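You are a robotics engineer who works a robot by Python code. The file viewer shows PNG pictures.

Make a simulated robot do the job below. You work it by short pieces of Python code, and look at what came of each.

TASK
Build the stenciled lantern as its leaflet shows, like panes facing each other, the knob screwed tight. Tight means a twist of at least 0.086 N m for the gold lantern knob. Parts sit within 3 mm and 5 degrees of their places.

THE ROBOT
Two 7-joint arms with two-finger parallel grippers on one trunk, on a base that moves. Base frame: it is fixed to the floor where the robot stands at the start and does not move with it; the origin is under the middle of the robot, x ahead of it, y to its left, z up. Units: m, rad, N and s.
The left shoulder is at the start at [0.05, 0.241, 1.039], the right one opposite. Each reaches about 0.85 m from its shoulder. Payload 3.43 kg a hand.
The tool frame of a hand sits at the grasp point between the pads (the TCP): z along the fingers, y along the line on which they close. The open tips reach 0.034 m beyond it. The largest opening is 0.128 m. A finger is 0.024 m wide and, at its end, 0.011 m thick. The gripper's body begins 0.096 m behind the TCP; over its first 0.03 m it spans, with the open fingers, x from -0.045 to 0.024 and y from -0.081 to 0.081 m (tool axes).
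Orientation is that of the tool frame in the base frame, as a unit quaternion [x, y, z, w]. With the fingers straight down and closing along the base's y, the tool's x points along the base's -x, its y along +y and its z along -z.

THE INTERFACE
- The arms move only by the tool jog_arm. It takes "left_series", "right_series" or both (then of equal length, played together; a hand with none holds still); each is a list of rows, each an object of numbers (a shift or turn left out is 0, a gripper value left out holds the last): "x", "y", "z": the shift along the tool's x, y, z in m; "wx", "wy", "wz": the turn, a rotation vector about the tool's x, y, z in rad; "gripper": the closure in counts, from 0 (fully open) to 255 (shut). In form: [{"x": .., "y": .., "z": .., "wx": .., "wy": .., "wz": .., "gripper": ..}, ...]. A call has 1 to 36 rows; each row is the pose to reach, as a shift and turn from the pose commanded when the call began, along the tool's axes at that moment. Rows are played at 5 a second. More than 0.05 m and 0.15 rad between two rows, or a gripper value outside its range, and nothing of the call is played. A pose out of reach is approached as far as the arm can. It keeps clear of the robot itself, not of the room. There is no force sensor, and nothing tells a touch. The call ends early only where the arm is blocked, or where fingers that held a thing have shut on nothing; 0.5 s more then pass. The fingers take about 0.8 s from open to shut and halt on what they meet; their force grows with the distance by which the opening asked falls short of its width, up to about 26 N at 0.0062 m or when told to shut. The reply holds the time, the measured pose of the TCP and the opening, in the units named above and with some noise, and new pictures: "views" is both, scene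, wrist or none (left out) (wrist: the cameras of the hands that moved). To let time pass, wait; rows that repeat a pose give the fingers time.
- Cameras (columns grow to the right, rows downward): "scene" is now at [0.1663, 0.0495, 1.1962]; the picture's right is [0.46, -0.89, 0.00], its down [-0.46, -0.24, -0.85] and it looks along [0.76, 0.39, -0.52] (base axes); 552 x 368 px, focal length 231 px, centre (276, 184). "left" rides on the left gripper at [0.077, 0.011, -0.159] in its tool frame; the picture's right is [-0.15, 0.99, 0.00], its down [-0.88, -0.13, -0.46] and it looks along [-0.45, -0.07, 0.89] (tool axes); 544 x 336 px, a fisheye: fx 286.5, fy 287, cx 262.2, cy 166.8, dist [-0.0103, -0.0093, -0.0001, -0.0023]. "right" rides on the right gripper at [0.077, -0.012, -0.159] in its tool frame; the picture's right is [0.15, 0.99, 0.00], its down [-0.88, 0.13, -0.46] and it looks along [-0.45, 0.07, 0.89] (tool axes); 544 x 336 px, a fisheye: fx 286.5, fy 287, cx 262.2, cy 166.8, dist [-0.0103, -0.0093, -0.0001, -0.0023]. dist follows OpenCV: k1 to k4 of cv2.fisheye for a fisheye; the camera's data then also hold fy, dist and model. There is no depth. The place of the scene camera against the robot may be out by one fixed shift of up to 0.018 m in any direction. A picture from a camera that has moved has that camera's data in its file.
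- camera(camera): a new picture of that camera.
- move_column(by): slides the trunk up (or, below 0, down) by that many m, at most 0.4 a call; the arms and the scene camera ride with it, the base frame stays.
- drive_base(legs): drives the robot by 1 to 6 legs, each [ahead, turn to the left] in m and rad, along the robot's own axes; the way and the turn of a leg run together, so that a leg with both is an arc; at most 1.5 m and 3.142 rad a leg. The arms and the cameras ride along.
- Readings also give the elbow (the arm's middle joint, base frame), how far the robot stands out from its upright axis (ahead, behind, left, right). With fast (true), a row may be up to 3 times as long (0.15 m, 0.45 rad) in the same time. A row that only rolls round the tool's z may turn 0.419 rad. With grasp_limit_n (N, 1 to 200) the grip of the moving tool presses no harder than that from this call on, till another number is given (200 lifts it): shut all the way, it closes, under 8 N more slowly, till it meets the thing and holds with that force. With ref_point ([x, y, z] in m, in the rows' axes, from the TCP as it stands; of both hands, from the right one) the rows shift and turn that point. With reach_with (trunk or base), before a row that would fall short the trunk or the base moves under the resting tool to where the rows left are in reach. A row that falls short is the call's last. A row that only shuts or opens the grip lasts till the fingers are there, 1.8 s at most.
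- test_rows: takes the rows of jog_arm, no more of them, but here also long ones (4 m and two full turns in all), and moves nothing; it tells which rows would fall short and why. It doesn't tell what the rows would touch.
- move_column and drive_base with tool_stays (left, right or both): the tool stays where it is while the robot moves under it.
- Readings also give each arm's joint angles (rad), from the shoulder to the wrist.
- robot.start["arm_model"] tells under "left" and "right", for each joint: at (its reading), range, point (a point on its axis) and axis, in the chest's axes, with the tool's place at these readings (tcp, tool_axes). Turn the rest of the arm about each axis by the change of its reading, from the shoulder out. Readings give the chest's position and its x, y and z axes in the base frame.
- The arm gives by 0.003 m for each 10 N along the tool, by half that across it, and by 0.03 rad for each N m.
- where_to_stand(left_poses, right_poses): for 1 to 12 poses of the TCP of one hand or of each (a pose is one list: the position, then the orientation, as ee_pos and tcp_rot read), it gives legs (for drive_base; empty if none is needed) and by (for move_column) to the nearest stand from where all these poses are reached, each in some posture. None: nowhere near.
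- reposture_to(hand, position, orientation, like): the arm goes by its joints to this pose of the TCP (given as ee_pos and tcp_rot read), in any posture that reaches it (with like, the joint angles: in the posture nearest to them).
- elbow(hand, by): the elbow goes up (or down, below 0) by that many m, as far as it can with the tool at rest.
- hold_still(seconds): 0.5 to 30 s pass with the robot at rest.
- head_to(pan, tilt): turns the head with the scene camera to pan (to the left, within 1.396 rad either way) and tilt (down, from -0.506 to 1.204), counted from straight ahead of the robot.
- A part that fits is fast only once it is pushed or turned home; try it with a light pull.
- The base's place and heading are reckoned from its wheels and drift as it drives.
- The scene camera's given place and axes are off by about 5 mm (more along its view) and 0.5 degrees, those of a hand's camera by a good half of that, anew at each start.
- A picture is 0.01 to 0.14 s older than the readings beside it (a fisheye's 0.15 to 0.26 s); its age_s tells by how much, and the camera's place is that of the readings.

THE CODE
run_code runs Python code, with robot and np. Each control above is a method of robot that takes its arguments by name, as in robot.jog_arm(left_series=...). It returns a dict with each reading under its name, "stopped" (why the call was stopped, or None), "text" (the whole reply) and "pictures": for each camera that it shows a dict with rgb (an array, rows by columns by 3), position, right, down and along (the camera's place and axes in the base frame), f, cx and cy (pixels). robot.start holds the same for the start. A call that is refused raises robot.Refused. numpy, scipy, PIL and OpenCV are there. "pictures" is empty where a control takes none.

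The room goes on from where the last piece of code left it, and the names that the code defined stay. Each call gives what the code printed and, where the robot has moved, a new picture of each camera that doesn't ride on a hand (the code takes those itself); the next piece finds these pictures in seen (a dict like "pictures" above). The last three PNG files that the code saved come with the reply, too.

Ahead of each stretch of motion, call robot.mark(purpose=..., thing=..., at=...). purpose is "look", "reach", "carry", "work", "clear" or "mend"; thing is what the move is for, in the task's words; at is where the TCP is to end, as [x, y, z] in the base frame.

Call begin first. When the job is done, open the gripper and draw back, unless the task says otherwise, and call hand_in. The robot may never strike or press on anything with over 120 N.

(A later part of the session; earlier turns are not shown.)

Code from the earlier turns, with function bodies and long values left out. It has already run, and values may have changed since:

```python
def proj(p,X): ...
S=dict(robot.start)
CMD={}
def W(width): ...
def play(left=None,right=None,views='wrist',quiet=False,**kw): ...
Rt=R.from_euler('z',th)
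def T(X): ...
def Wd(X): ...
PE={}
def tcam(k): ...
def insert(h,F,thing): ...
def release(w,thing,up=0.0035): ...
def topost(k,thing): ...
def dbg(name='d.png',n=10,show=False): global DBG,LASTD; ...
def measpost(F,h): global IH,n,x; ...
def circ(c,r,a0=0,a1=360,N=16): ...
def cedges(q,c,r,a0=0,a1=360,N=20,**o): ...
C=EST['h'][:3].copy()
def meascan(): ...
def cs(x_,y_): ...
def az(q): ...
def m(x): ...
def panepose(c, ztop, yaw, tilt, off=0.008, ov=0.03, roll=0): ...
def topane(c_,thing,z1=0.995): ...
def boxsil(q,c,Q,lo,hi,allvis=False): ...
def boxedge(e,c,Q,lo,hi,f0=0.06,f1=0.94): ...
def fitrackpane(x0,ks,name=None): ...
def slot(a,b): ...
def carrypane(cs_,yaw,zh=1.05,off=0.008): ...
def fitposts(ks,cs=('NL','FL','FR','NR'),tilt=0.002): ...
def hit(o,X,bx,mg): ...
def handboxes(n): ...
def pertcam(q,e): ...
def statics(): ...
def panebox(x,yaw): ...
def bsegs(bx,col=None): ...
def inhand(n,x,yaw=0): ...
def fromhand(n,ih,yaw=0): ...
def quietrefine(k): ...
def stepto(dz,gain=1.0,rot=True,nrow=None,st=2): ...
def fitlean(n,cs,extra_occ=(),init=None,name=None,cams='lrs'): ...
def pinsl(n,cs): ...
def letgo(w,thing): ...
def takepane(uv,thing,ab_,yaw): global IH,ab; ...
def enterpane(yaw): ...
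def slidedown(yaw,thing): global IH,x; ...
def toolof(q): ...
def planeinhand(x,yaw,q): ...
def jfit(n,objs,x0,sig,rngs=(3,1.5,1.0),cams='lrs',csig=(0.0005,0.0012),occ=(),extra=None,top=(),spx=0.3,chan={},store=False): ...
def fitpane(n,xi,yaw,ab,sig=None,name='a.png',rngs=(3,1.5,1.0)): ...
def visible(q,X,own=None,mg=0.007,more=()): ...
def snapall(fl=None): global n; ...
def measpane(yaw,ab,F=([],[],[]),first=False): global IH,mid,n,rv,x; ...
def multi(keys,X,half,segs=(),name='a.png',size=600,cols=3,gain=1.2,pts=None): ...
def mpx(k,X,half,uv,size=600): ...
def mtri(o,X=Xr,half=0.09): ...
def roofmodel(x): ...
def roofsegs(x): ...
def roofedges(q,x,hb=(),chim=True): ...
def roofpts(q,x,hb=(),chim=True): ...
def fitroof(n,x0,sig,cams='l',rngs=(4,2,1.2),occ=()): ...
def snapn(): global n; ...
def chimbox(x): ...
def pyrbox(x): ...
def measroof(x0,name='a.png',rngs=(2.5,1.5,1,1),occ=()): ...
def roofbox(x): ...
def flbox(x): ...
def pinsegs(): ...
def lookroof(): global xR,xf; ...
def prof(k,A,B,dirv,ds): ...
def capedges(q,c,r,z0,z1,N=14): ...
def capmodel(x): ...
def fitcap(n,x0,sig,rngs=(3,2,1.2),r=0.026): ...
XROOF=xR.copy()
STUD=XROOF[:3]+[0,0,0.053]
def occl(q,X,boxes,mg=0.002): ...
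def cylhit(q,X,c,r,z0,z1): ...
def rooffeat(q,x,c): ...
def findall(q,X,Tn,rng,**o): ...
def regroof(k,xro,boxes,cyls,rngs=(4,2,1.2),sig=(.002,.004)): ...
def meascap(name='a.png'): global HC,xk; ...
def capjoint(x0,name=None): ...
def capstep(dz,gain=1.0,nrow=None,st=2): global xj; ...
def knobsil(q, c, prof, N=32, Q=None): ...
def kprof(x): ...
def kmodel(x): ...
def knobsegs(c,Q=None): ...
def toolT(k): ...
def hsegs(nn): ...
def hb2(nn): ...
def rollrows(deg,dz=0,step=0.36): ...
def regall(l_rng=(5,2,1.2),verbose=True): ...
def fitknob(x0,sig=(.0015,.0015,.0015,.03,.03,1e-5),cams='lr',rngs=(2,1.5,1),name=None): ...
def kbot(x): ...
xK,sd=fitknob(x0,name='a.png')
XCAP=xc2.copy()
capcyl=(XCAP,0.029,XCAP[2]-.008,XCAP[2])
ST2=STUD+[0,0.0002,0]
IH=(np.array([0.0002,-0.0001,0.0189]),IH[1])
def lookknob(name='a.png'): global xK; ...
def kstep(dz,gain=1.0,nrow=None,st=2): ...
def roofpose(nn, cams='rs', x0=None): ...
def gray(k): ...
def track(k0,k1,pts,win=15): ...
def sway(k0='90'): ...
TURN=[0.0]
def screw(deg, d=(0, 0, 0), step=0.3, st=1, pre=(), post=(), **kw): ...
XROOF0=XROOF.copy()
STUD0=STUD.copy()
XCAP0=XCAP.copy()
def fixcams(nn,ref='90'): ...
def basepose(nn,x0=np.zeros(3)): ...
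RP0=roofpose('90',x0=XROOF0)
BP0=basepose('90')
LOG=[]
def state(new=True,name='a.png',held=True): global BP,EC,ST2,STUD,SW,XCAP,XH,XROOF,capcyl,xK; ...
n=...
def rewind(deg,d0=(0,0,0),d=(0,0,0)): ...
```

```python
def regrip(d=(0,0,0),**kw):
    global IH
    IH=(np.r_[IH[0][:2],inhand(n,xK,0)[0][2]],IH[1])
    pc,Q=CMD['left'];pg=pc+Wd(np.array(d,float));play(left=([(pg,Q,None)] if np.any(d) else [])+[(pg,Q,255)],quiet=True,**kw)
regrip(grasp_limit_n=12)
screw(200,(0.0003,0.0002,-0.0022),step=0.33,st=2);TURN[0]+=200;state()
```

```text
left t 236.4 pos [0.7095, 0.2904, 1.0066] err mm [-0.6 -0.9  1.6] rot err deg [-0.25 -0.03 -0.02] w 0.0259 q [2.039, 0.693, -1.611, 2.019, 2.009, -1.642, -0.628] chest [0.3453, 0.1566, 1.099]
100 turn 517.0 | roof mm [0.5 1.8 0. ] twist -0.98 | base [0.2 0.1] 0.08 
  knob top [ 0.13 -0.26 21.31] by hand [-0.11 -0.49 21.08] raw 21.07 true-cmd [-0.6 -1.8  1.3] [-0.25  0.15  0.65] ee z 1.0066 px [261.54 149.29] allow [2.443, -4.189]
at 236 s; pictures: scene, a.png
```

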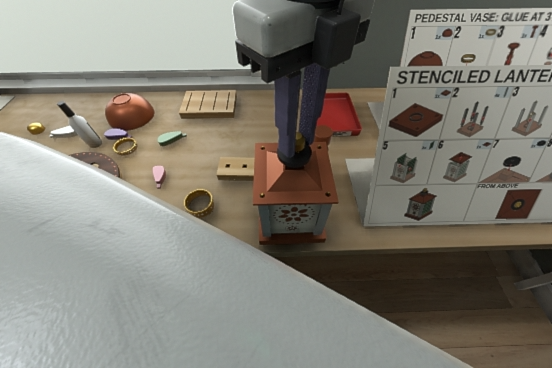

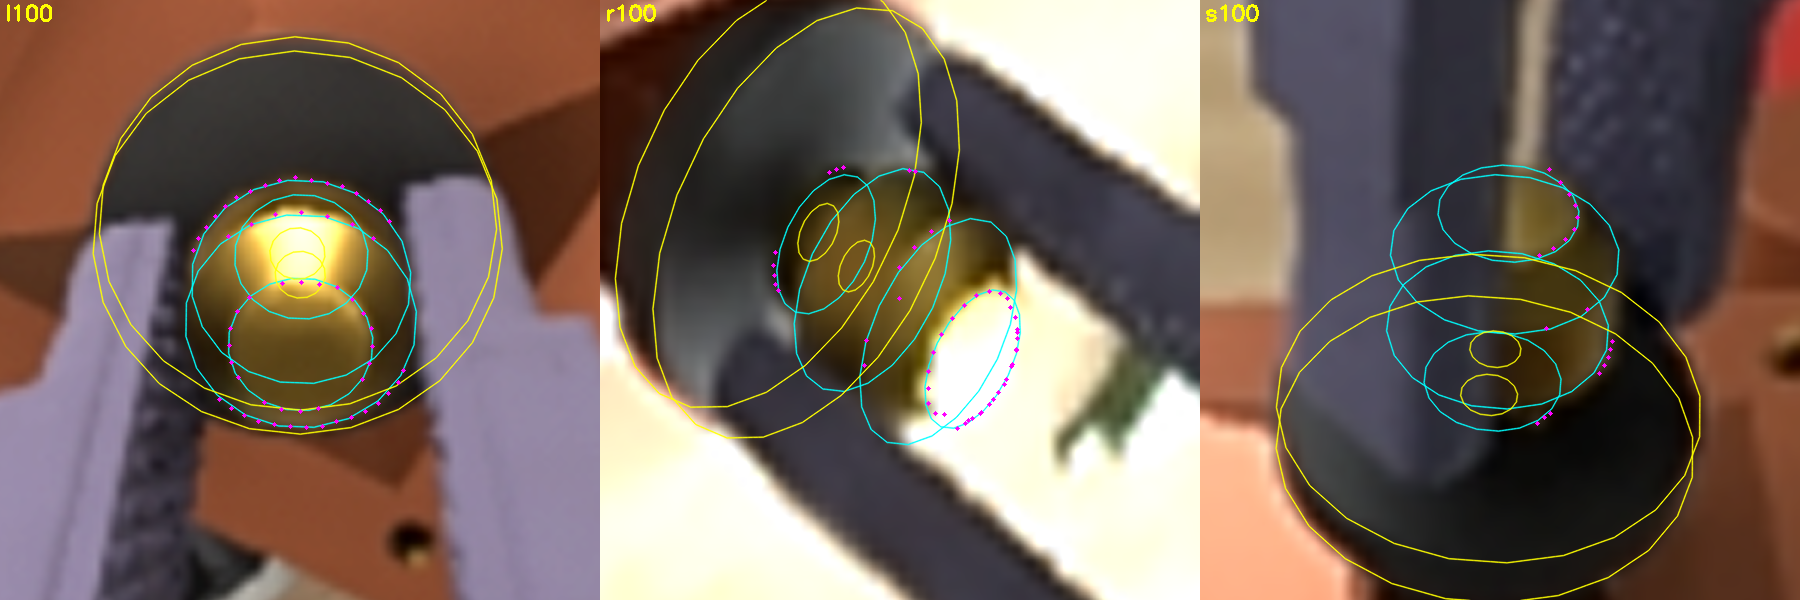

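```python
screw(122,(-0.0002,0.0,-0.0004),step=0.33,st=2);TURN[0]+=122;state()
```

```text
left t 238.5 pos [0.7101, 0.2917, 1.0049] err mm [0.2 0.5 0.3] rot err deg [-0.1   0.05 -0.2 ] w 0.0259 q [1.829, 0.681, -1.374, 2.021, 1.916, -1.798, -2.693] chest [0.3453, 0.1567, 1.0993]
101 turn 639.0 | roof mm [-0.2 -0.3 -0.1] twist -0.72 | base [-0. -0.] 0.08 
  knob top [-0.27 -0.43 21.46] by hand [-0.28  0.08 20.63] raw 20.74 true-cmd [-1.3 -2.9  1.2] [-0.13  0.06  0.19] ee z 1.0049 px [261.59 149.39] allow [0.349, -6.283]
at 239 s; pictures: scene, a.png
```

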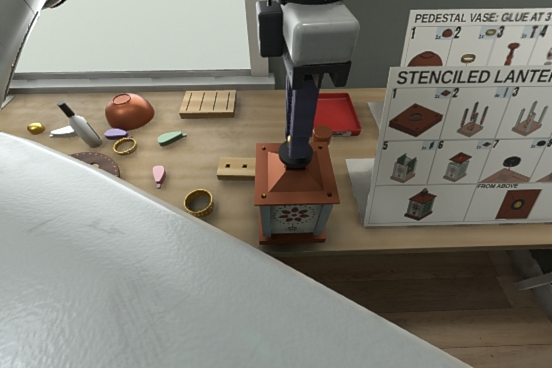

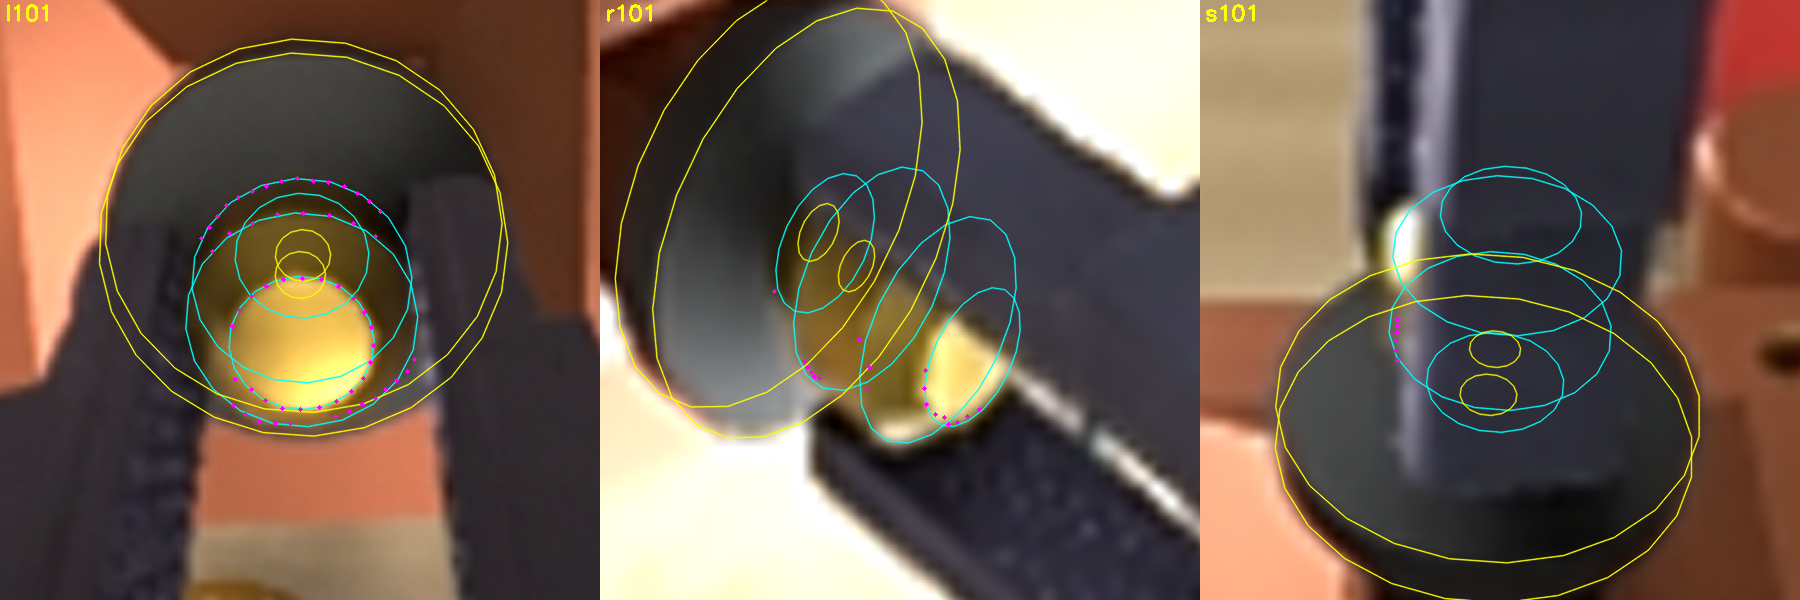

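```python
rewind(322,(0,0,0.0014));state(held=False)
multi(['r95','r99','r'+n,'s96','s99','s'+n],STUD0+[0,0,.004],0.035,[],name='b.png',gain=1.8)
```

```text
left t 243.1 pos [0.7113, 0.2916, 1.0059] err mm [ 1.4  0.4 -0.1] rot err deg [0.   0.   0.22] w 0.0372 q [2.478, 0.579, -2.126, 2.019, 2.253, -1.319, 2.669] chest [0.3455, 0.1567, 1.0995]
102 turn 639.0 | roof mm [-0.1  0.  -0.1] twist -0.51 | base [0. 0.] 0.12 
  knob top [ 0.05  0.16 20.63] by hand [-1.32  0.05 20.9 ] raw 19.9 true-cmd [-2.1 -2.7  0.1] [ 0.13  0.03 -0.51] ee z 1.0059 px [260.27 150.76] allow [5.934, -0.698]
at 243 s; pictures: scene, a.png, b.png
```

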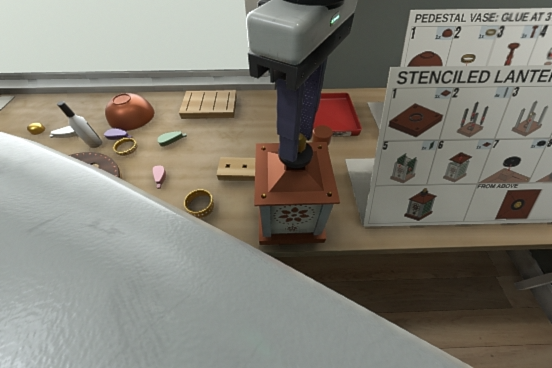

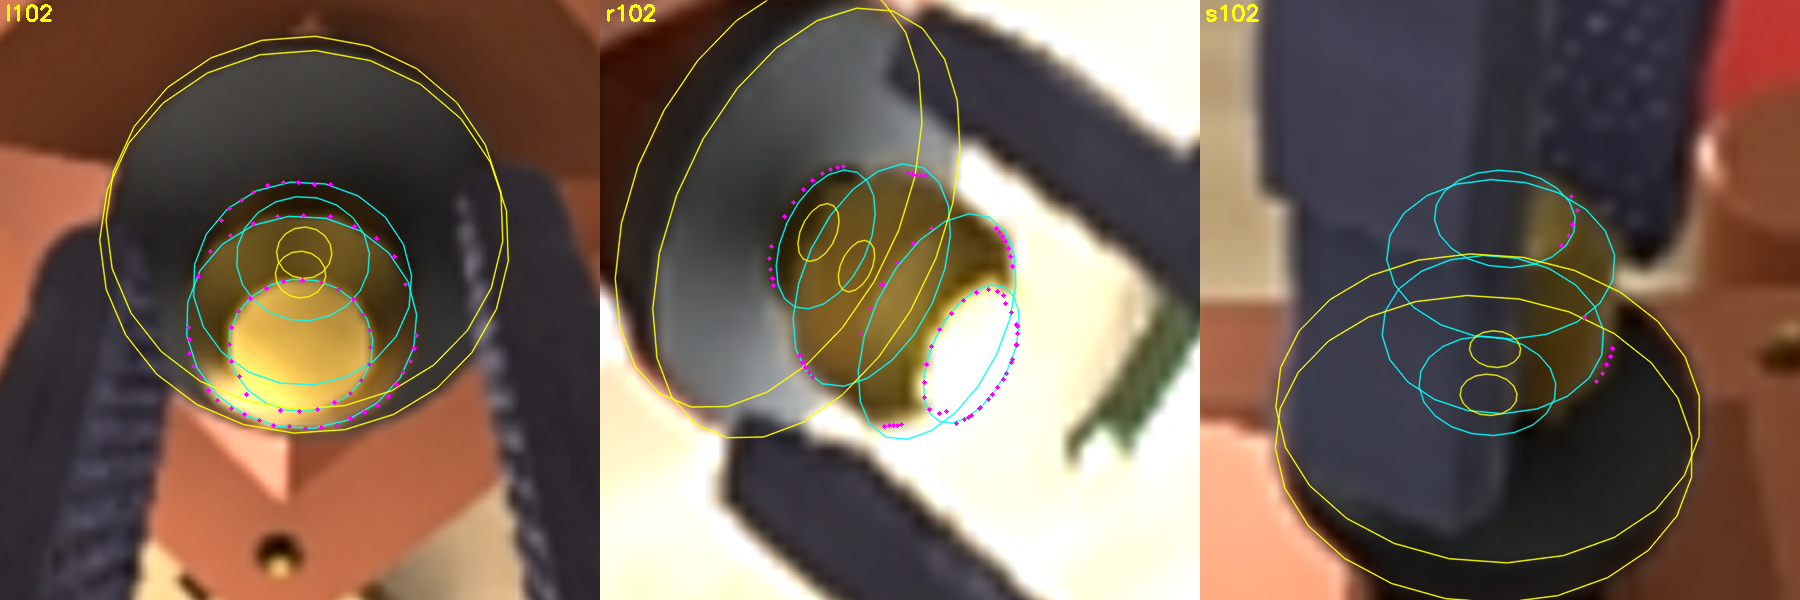

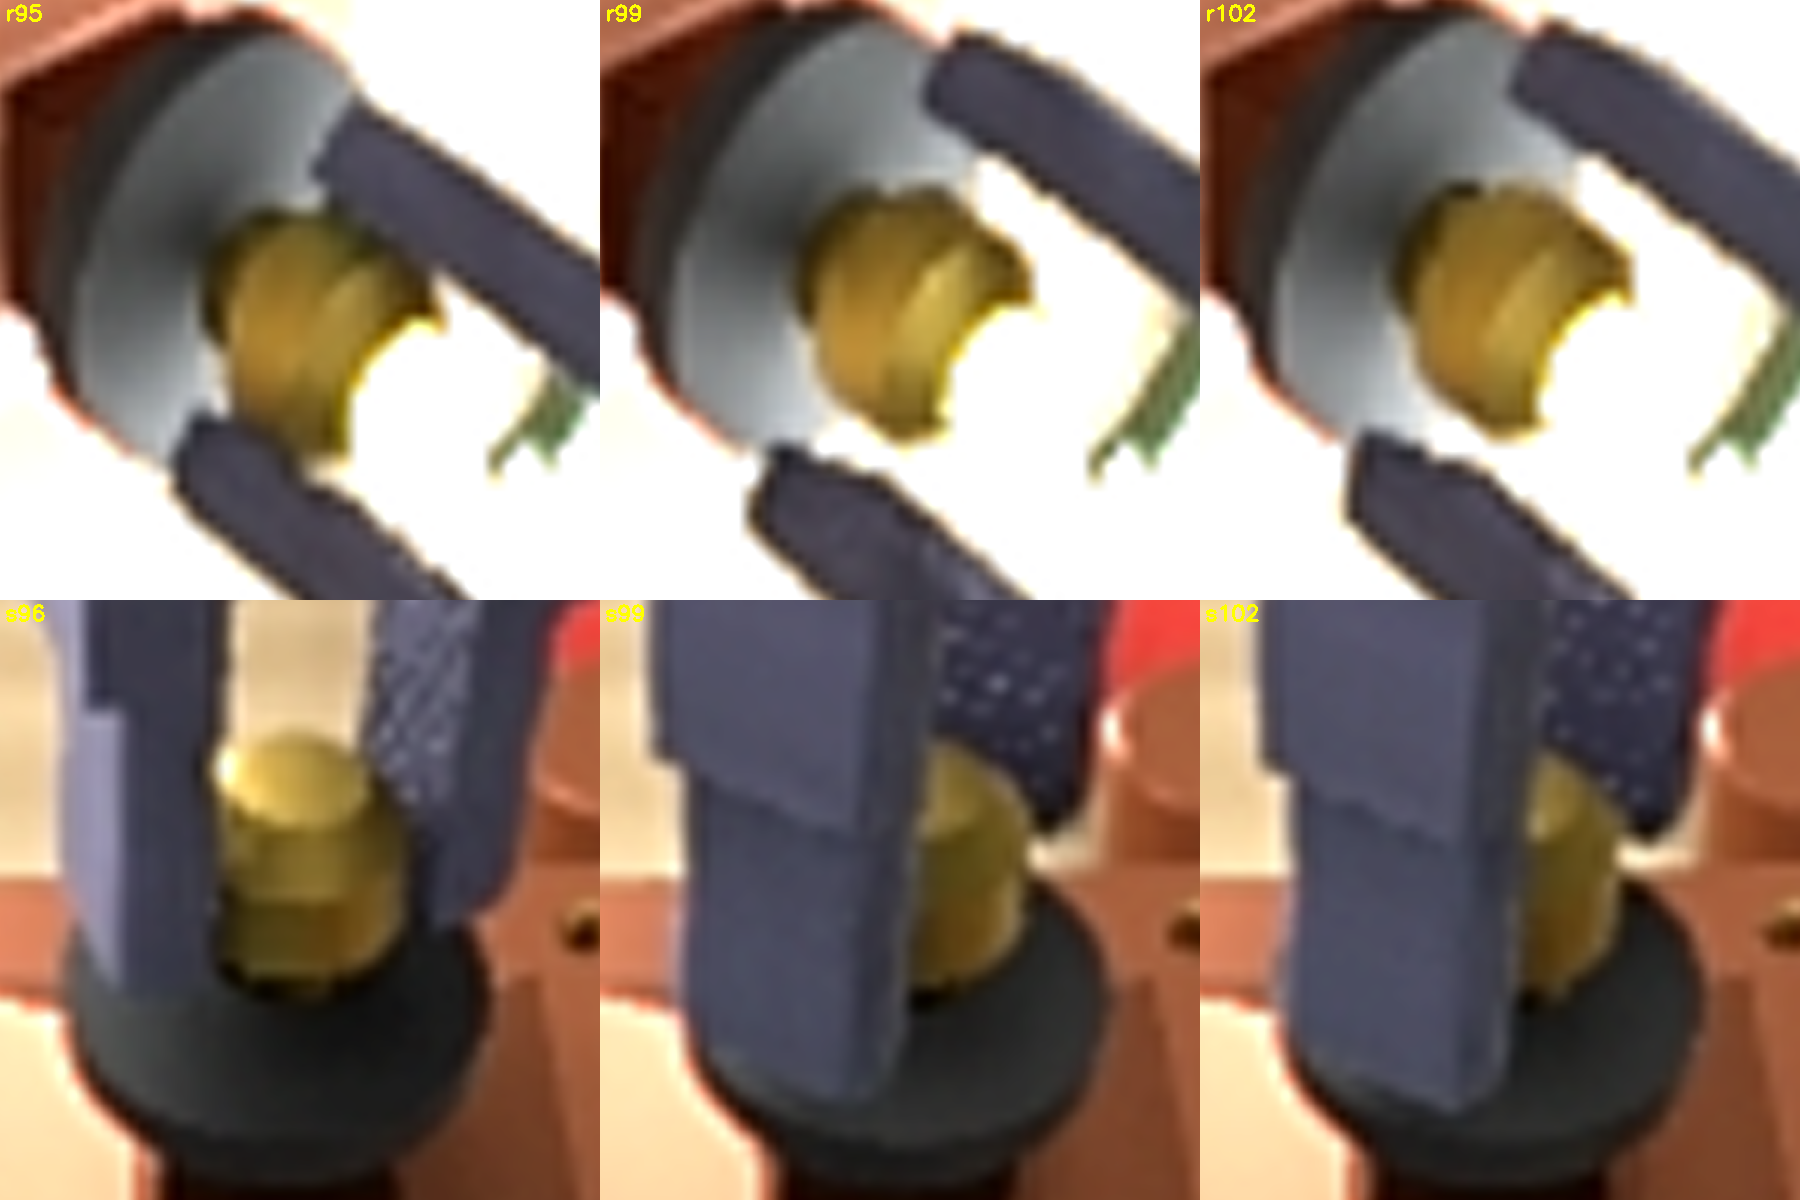

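```python
regrip((0.0007,0,0),grasp_limit_n=6)
screw(107,(0,-0.0003,-0.0013),step=0.3,st=2);TURN[0]+=107;state()
def free(): return np.degrees(SW[5])>-1.4 and abs(np.degrees(BP[2]))<0.5
for i in range(2):
    if not free(): break
    screw(107,(-0.3*SW[0],0,-0.0003),step=0.3,st=2);TURN[0]+=107;state()
multi(['l'+n,'r'+n,'s'+n],np.r_[C[:2],0.88],0.12,[],name='b.png',gain=1.3)
```

```text
left t 246.5 pos [0.7122, 0.2905, 1.006] err mm [ 1.5 -0.8  1.3] rot err deg [ 0.07 -0.25 -0.3 ] w 0.026 q [2.22, 0.663, -1.826, 2.014, 2.091, -1.513, 0.927] chest [0.3451, 0.1574, 1.1]
103 turn 746.0 | roof mm [-0.   0.3 -0.2] twist -0.68 | base [-0.1 -0. ] 0.01 
  knob top [ 0.37 -0.93 21.31] by hand [ 0.54 -1.17 19.85] raw 20.5 true-cmd [-0.8 -3.7  0.5] [ 0.1  -0.38  1.06] ee z 1.006 px [261.64 149.89] allow [4.014, -2.443]
left t 248.6 pos [0.7103, 0.2904, 1.0055] err mm [-0.4 -0.9  1.1] rot err deg [-0.26 -0.26 -0.3 ] w 0.026 q [2.002, 0.693, -1.573, 2.019, 1.986, -1.667, -0.86] chest [0.3455, 0.1572, 1.0983]
104 turn 853.0 | roof mm [ 0.8  0.4 -0.1] twist -0.74 | base [ 0.2 -0.2] -0.07 
  knob top [ 0.26 -0.32 20.5 ] by hand [ 0.67 -0.16 20.15] raw 19.21 true-cmd [-0.1 -2.5  1.2] [-0.27 -0.1   0.33] ee z 1.0055 px [261.72 150.22] allow [2.269, -4.363]
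left t 250.7 pos [0.7099, 0.2908, 1.0044] err mm [-0.6 -0.3  0.3] rot err deg [-0.   -0.26 -0.18] w 0.0259 q [1.834, 0.681, -1.381, 2.021, 1.915, -1.792, -2.677] chest [0.3457, 0.1573, 1.0986]
105 turn 960.0 | roof mm [ 0.1 -0.1  0. ] twist -0.61 | base [-0. -0.] 0.07 
  knob top [-0.18 -0.12 20.05] by hand [-0.11 -0.66 18.99] raw 19.27 true-cmd [-1.3 -3.2  0.4] [-0.12 -0.06  0.16] ee z 1.0044 px [261.79 150.78] allow [0.349, -6.283]
at 251 s; pictures: scene, a.png, b.png
```

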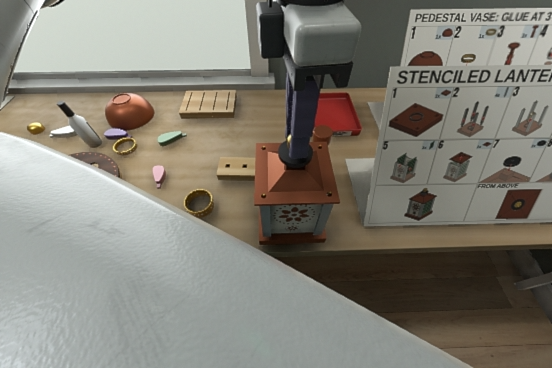

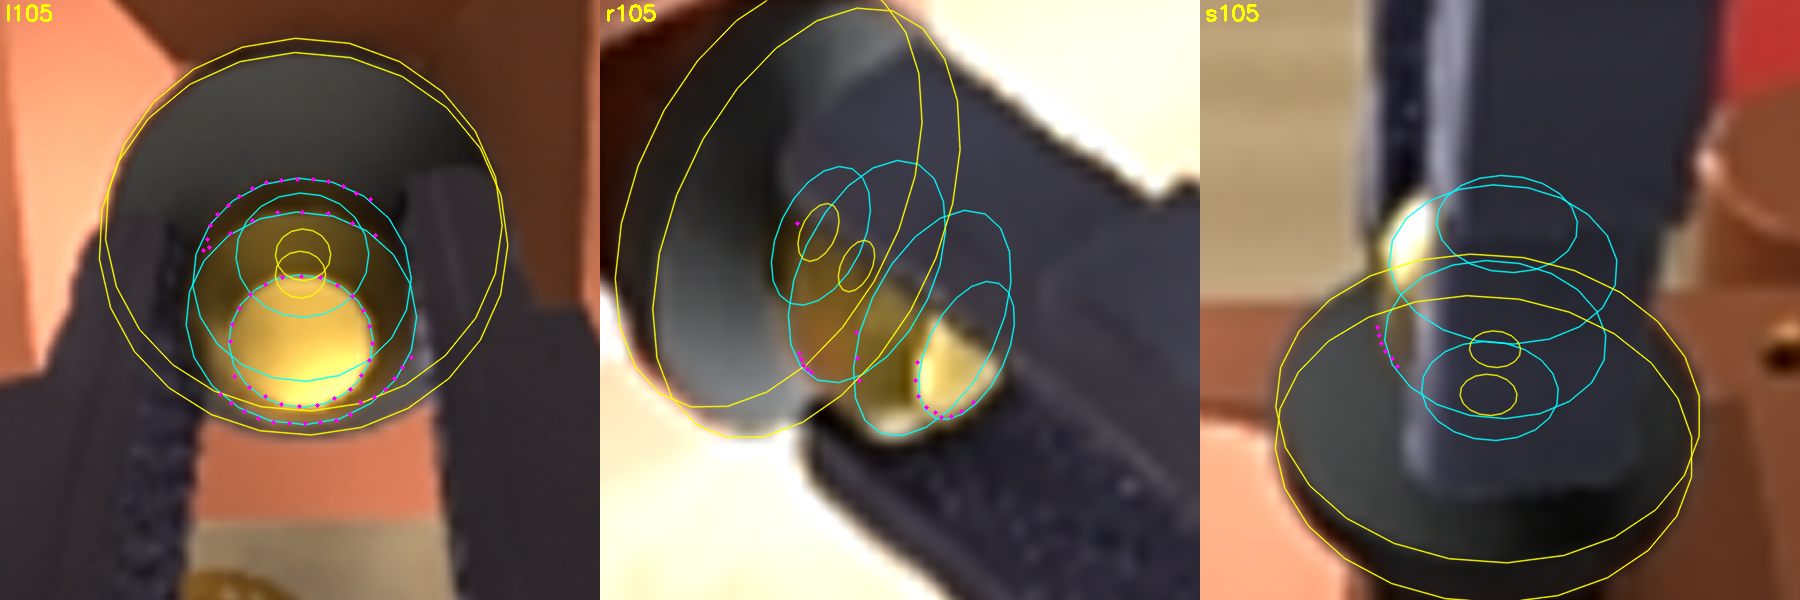

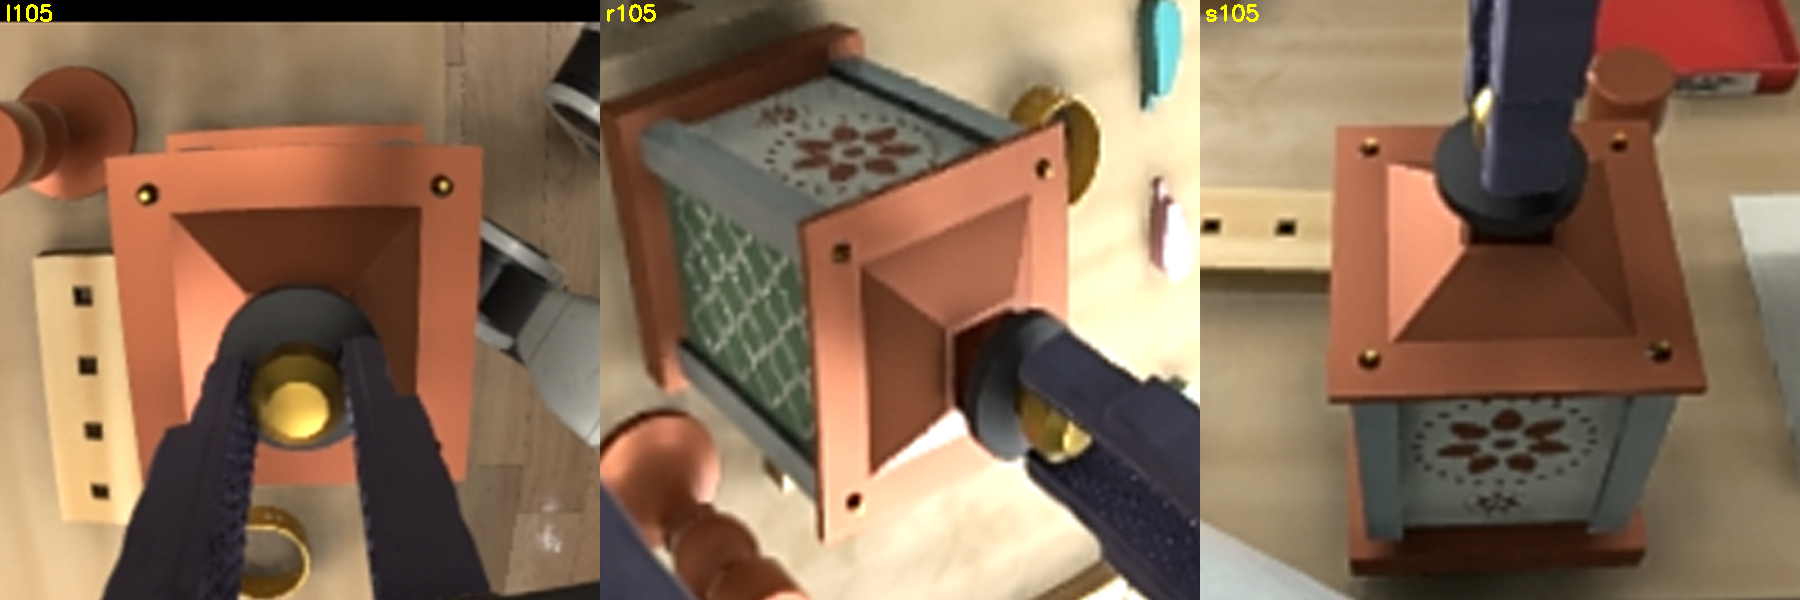

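```python
rewind(321,(0,0,0.0009));state(held=False)
```

```text
left t 255.1 pos [0.7113, 0.2902, 1.0057] err mm [ 0.8 -0.9  0.7] rot err deg [0.   0.16 0.06] w 0.0369 q [2.464, 0.579, -2.115, 2.012, 2.246, -1.328, 2.672] chest [0.3472, 0.1581, 1.0986]
106 turn 960.0 | roof mm [ 0.1 -0.6 -0.1] twist -0.62 | base [0.1 0.1] 0.07 
  knob top [ 0.12 -0.07 19.96] by hand [ 0.12 -0.93 20.09] raw 18.1 true-cmd [-1.  -4.1  0.5] [ 0.21  0.02 -0.65] ee z 1.0057 px [262.51 150.21] allow [5.934, -0.698]
at 255 s; pictures: scene, a.png
```

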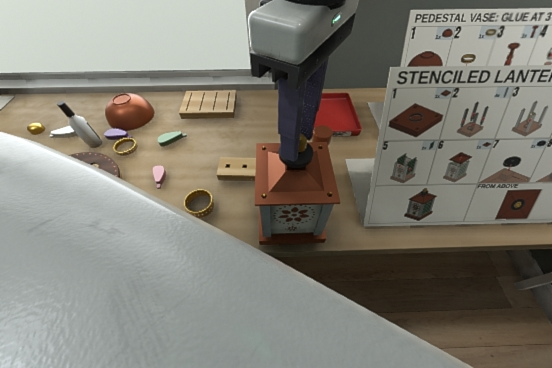

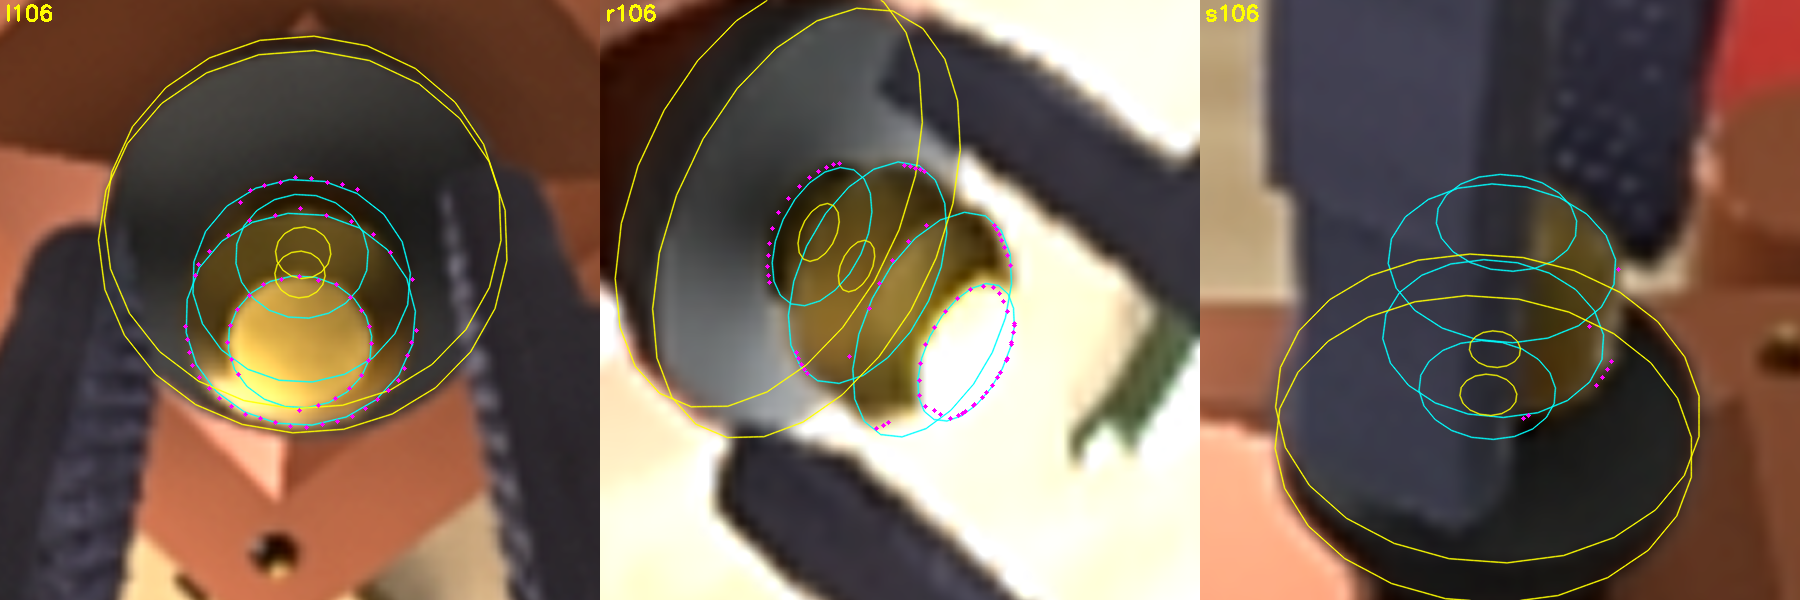

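```python
regrip((-0.0002,0.0005,0))
for i in range(3):
    screw(107,(-0.3*SW[0],-0.0004 if i==0 else 0,-0.0012 if i==0 else -0.0003),step=0.3,st=2);TURN[0]+=107;state()
    if not free(): break
multi(['l'+n,'r'+n,'s'+n],np.r_[C[:2],0.88],0.12,[],name='b.png',gain=1.3)
```

```text
left t 258.7 pos [0.7109, 0.29, 1.0045] err mm [ 0.7 -1.1  0.7] rot err deg [-0.36 -0.05 -0.06] w 0.0257 q [2.213, 0.672, -1.819, 2.019, 2.089, -1.511, 0.93] chest [0.347, 0.158, 1.0984]
107 turn 1067.0 | roof mm [-0.5  1.  -0.1] twist -1.18 | base [-0.1 -0.1] 0.01 
  knob top [-0.17  0.17 21.07] by hand [ 0.18 -0.21 19.17] raw 19.36 true-cmd [-1.  -2.   0.9] [-0.22  0.03  0.16] ee z 1.0045 px [261.49 149.79] allow [4.014, -2.443]
left t 260.8 pos [0.7113, 0.292, 1.0053] err mm [0.9 0.8 1.8] rot err deg [ 0.26 -0.    0.11] w 0.0264 q [1.99, 0.688, -1.566, 2.016, 1.981, -1.676, -0.853] chest [0.3471, 0.1581, 1.0986]
108 turn 1174.0 | roof mm [-0.3 -0.2 -0.1] twist -2.25 | base [-0.2 -0.1] 0.01 
  knob top [ 0.19 -0.41 19.86] by hand [ 2.02  0.37 18.37] raw 17.93 true-cmd [ 0.4 -2.9  0.4] [ 0.16 -0.14  0.2 ] ee z 1.0053 px [262.07 152.89] allow [2.269, -4.363]
at 261 s; pictures: scene, a.png, b.png
```

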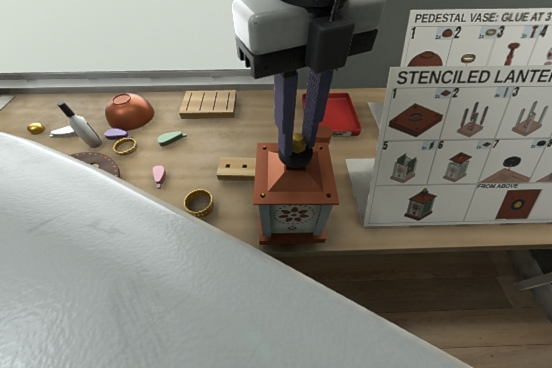

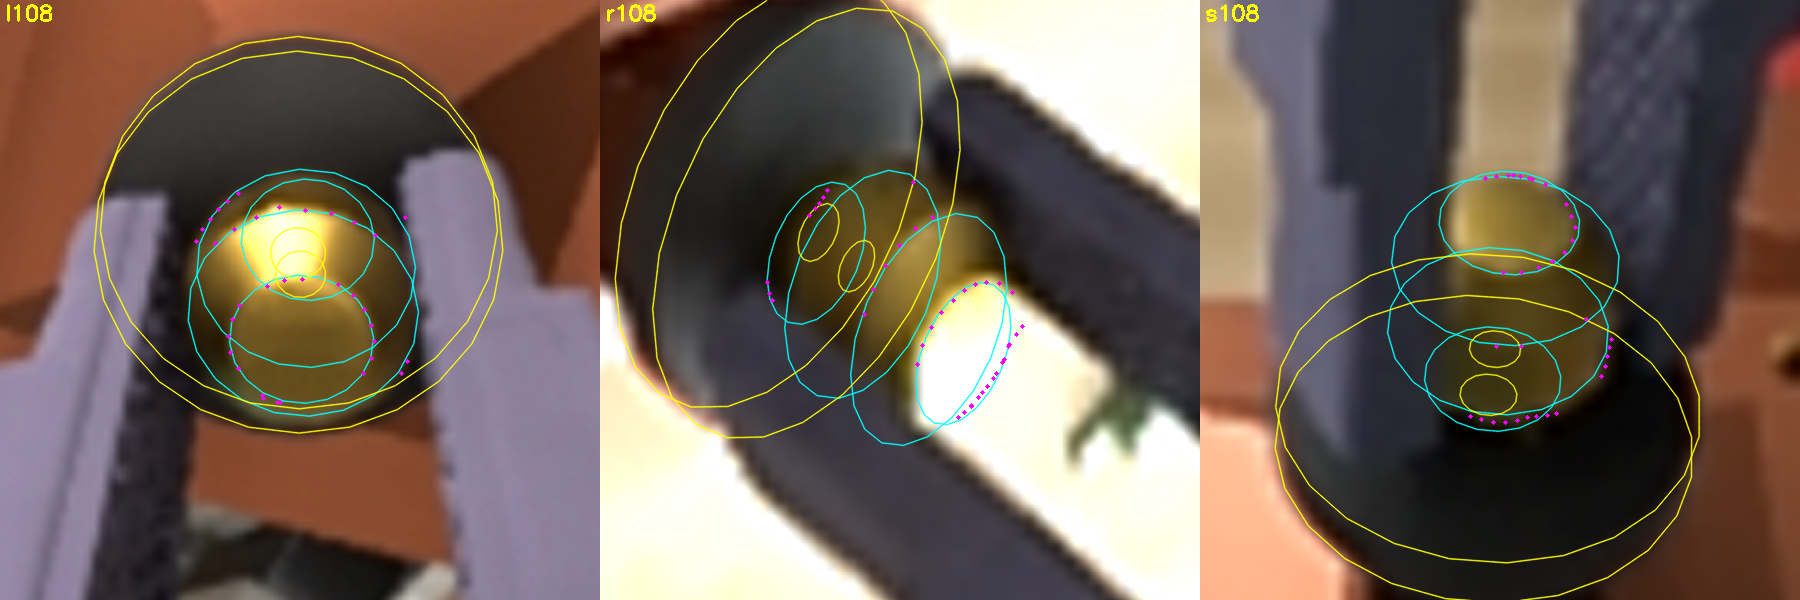

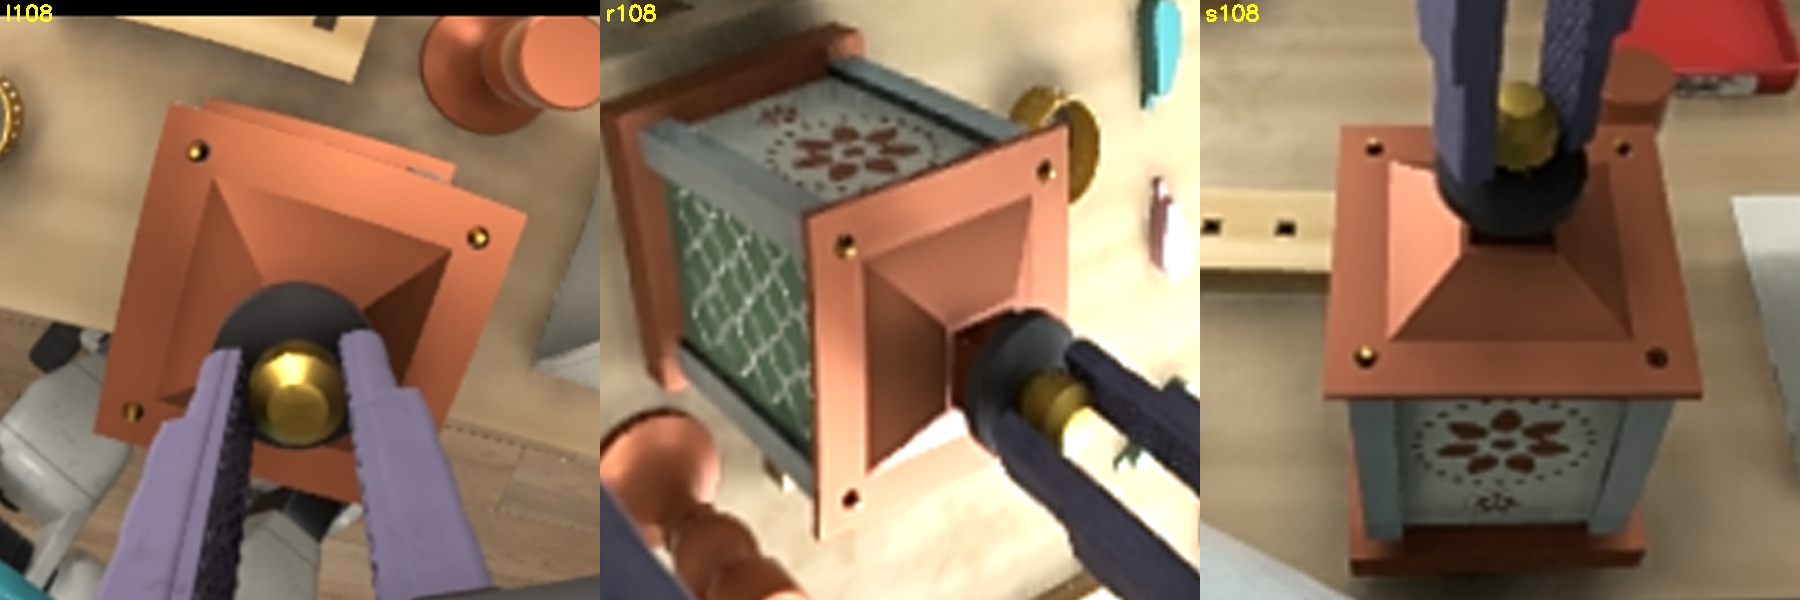

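```python
IH=(np.array([-0.0015,0,0.0165]),IH[1])
screw(30,(-0.0003,0,-0.001),step=0.1,st=2,pre=[dict(gripper=255)],grasp_limit_n=10);TURN[0]+=30;state()
multi(['l'+n,'r'+n,'s'+n],np.r_[C[:2],0.88],0.12,[],name='b.png',gain=1.3)
```

```text
left t 262.9 pos [0.7105, 0.29, 1.002] err mm [ 0.4 -1.  -0.5] rot err deg [ 0.05 -0.22  0.16] w 0.0262 q [1.939, 0.688, -1.506, 2.023, 1.958, -1.71, -1.354] chest [0.3461, 0.1573, 1.0982]
109 turn 1204.0 | roof mm [-0.9  0.1  0.1] twist -2.24 | base [-0.1 -0. ] 0.05 
  knob top [ 0.07  0.   20.09] by hand [-0.05 -0.21 19.32] raw 18.43 true-cmd [-0.4 -3.   1. ] [-0.15 -0.17  0.15] ee z 1.002 px [261.81 152.93] allow [1.745, -4.887]
at 263 s; pictures: scene, a.png, b.png
```

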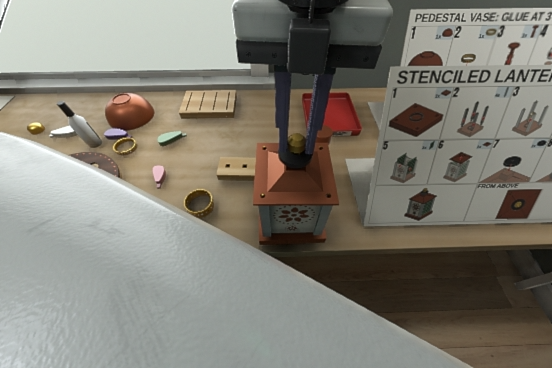

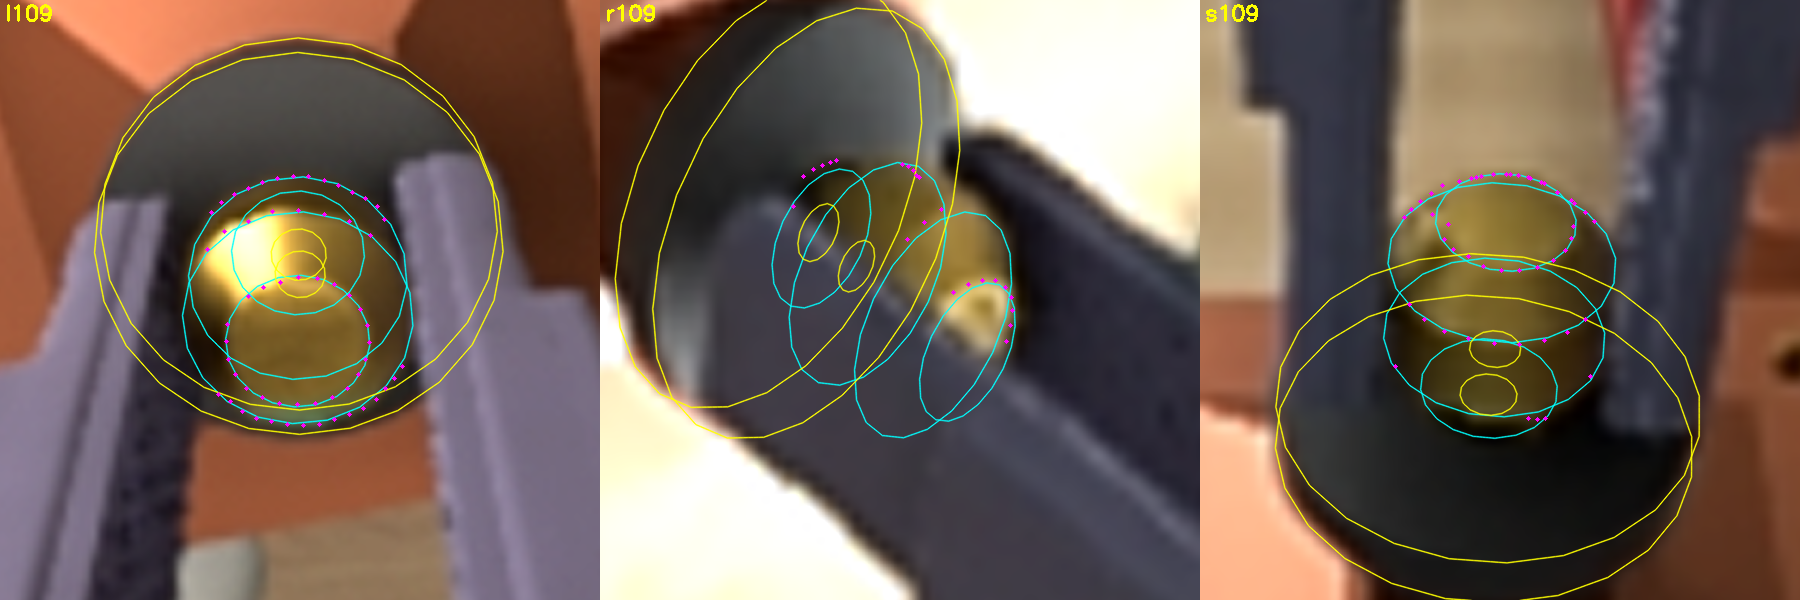

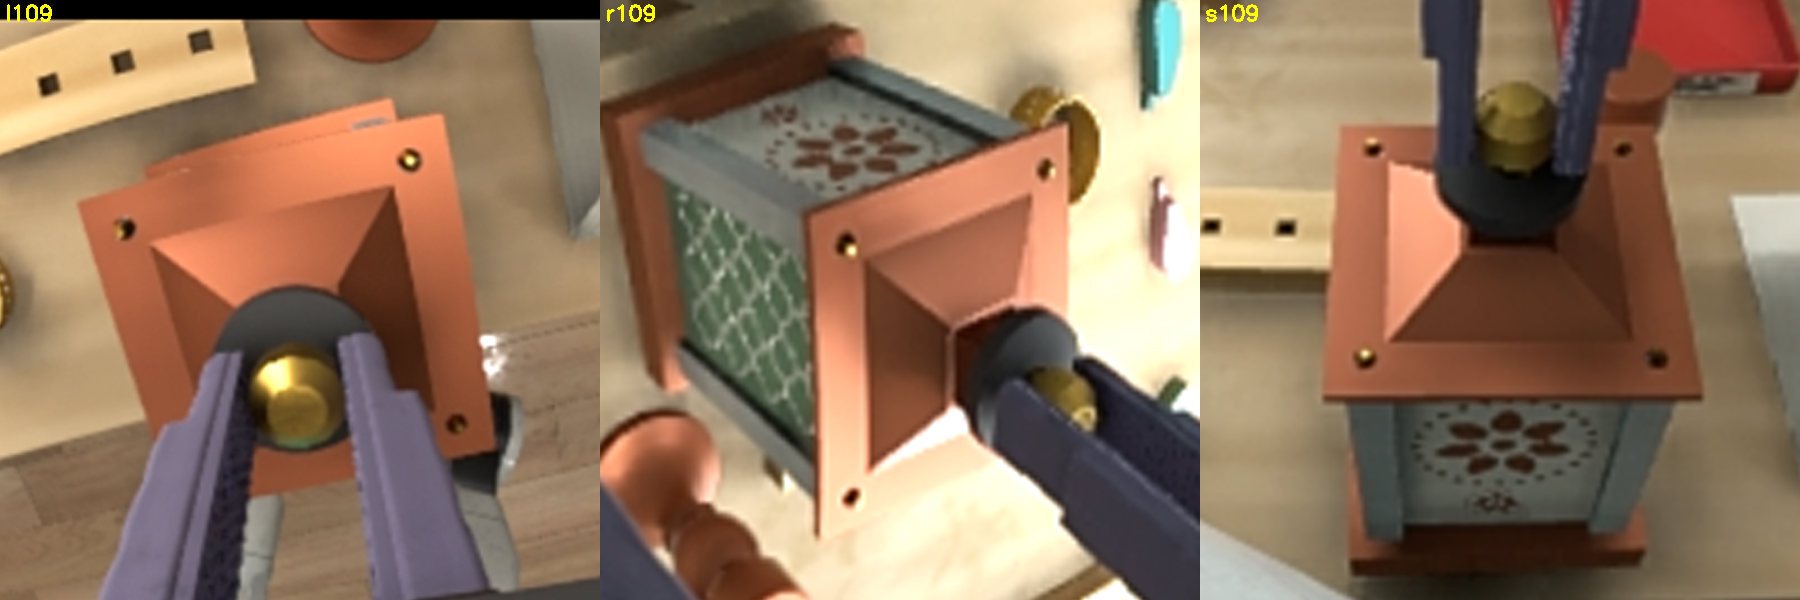

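```python
screw(55,(0.0004,0,-0.001),step=0.12,st=2);TURN[0]+=55;state()
multi(['l'+n,'r'+n,'s'+n],np.r_[C[:2],0.88],0.12,[],name='b.png',gain=1.3)
```

```text
left t 265.2 pos [0.7104, 0.2904, 1.0009] err mm [-0.  -0.8 -0.6] rot err deg [ 0.22 -0.06  0.29] w 0.0262 q [1.848, 0.681, -1.41, 2.023, 1.916, -1.772, -2.29] chest [0.346, 0.1572, 1.0987]
110 turn 1259.0 | roof mm [ 0.3  0.3 -0.1] twist -2.26 | base [-0.1  0. ] 0.09 
  knob top [-0.05 -0.12 19.76] by hand [-0.31  0.08 17.38] raw 18.71 true-cmd [-0.6 -3.7 -0.2] [-0.04 -0.07  0.18] ee z 1.0009 px [261.88 153.62] allow [0.698, -5.934]
at 265 s; pictures: scene, a.png, b.png
```

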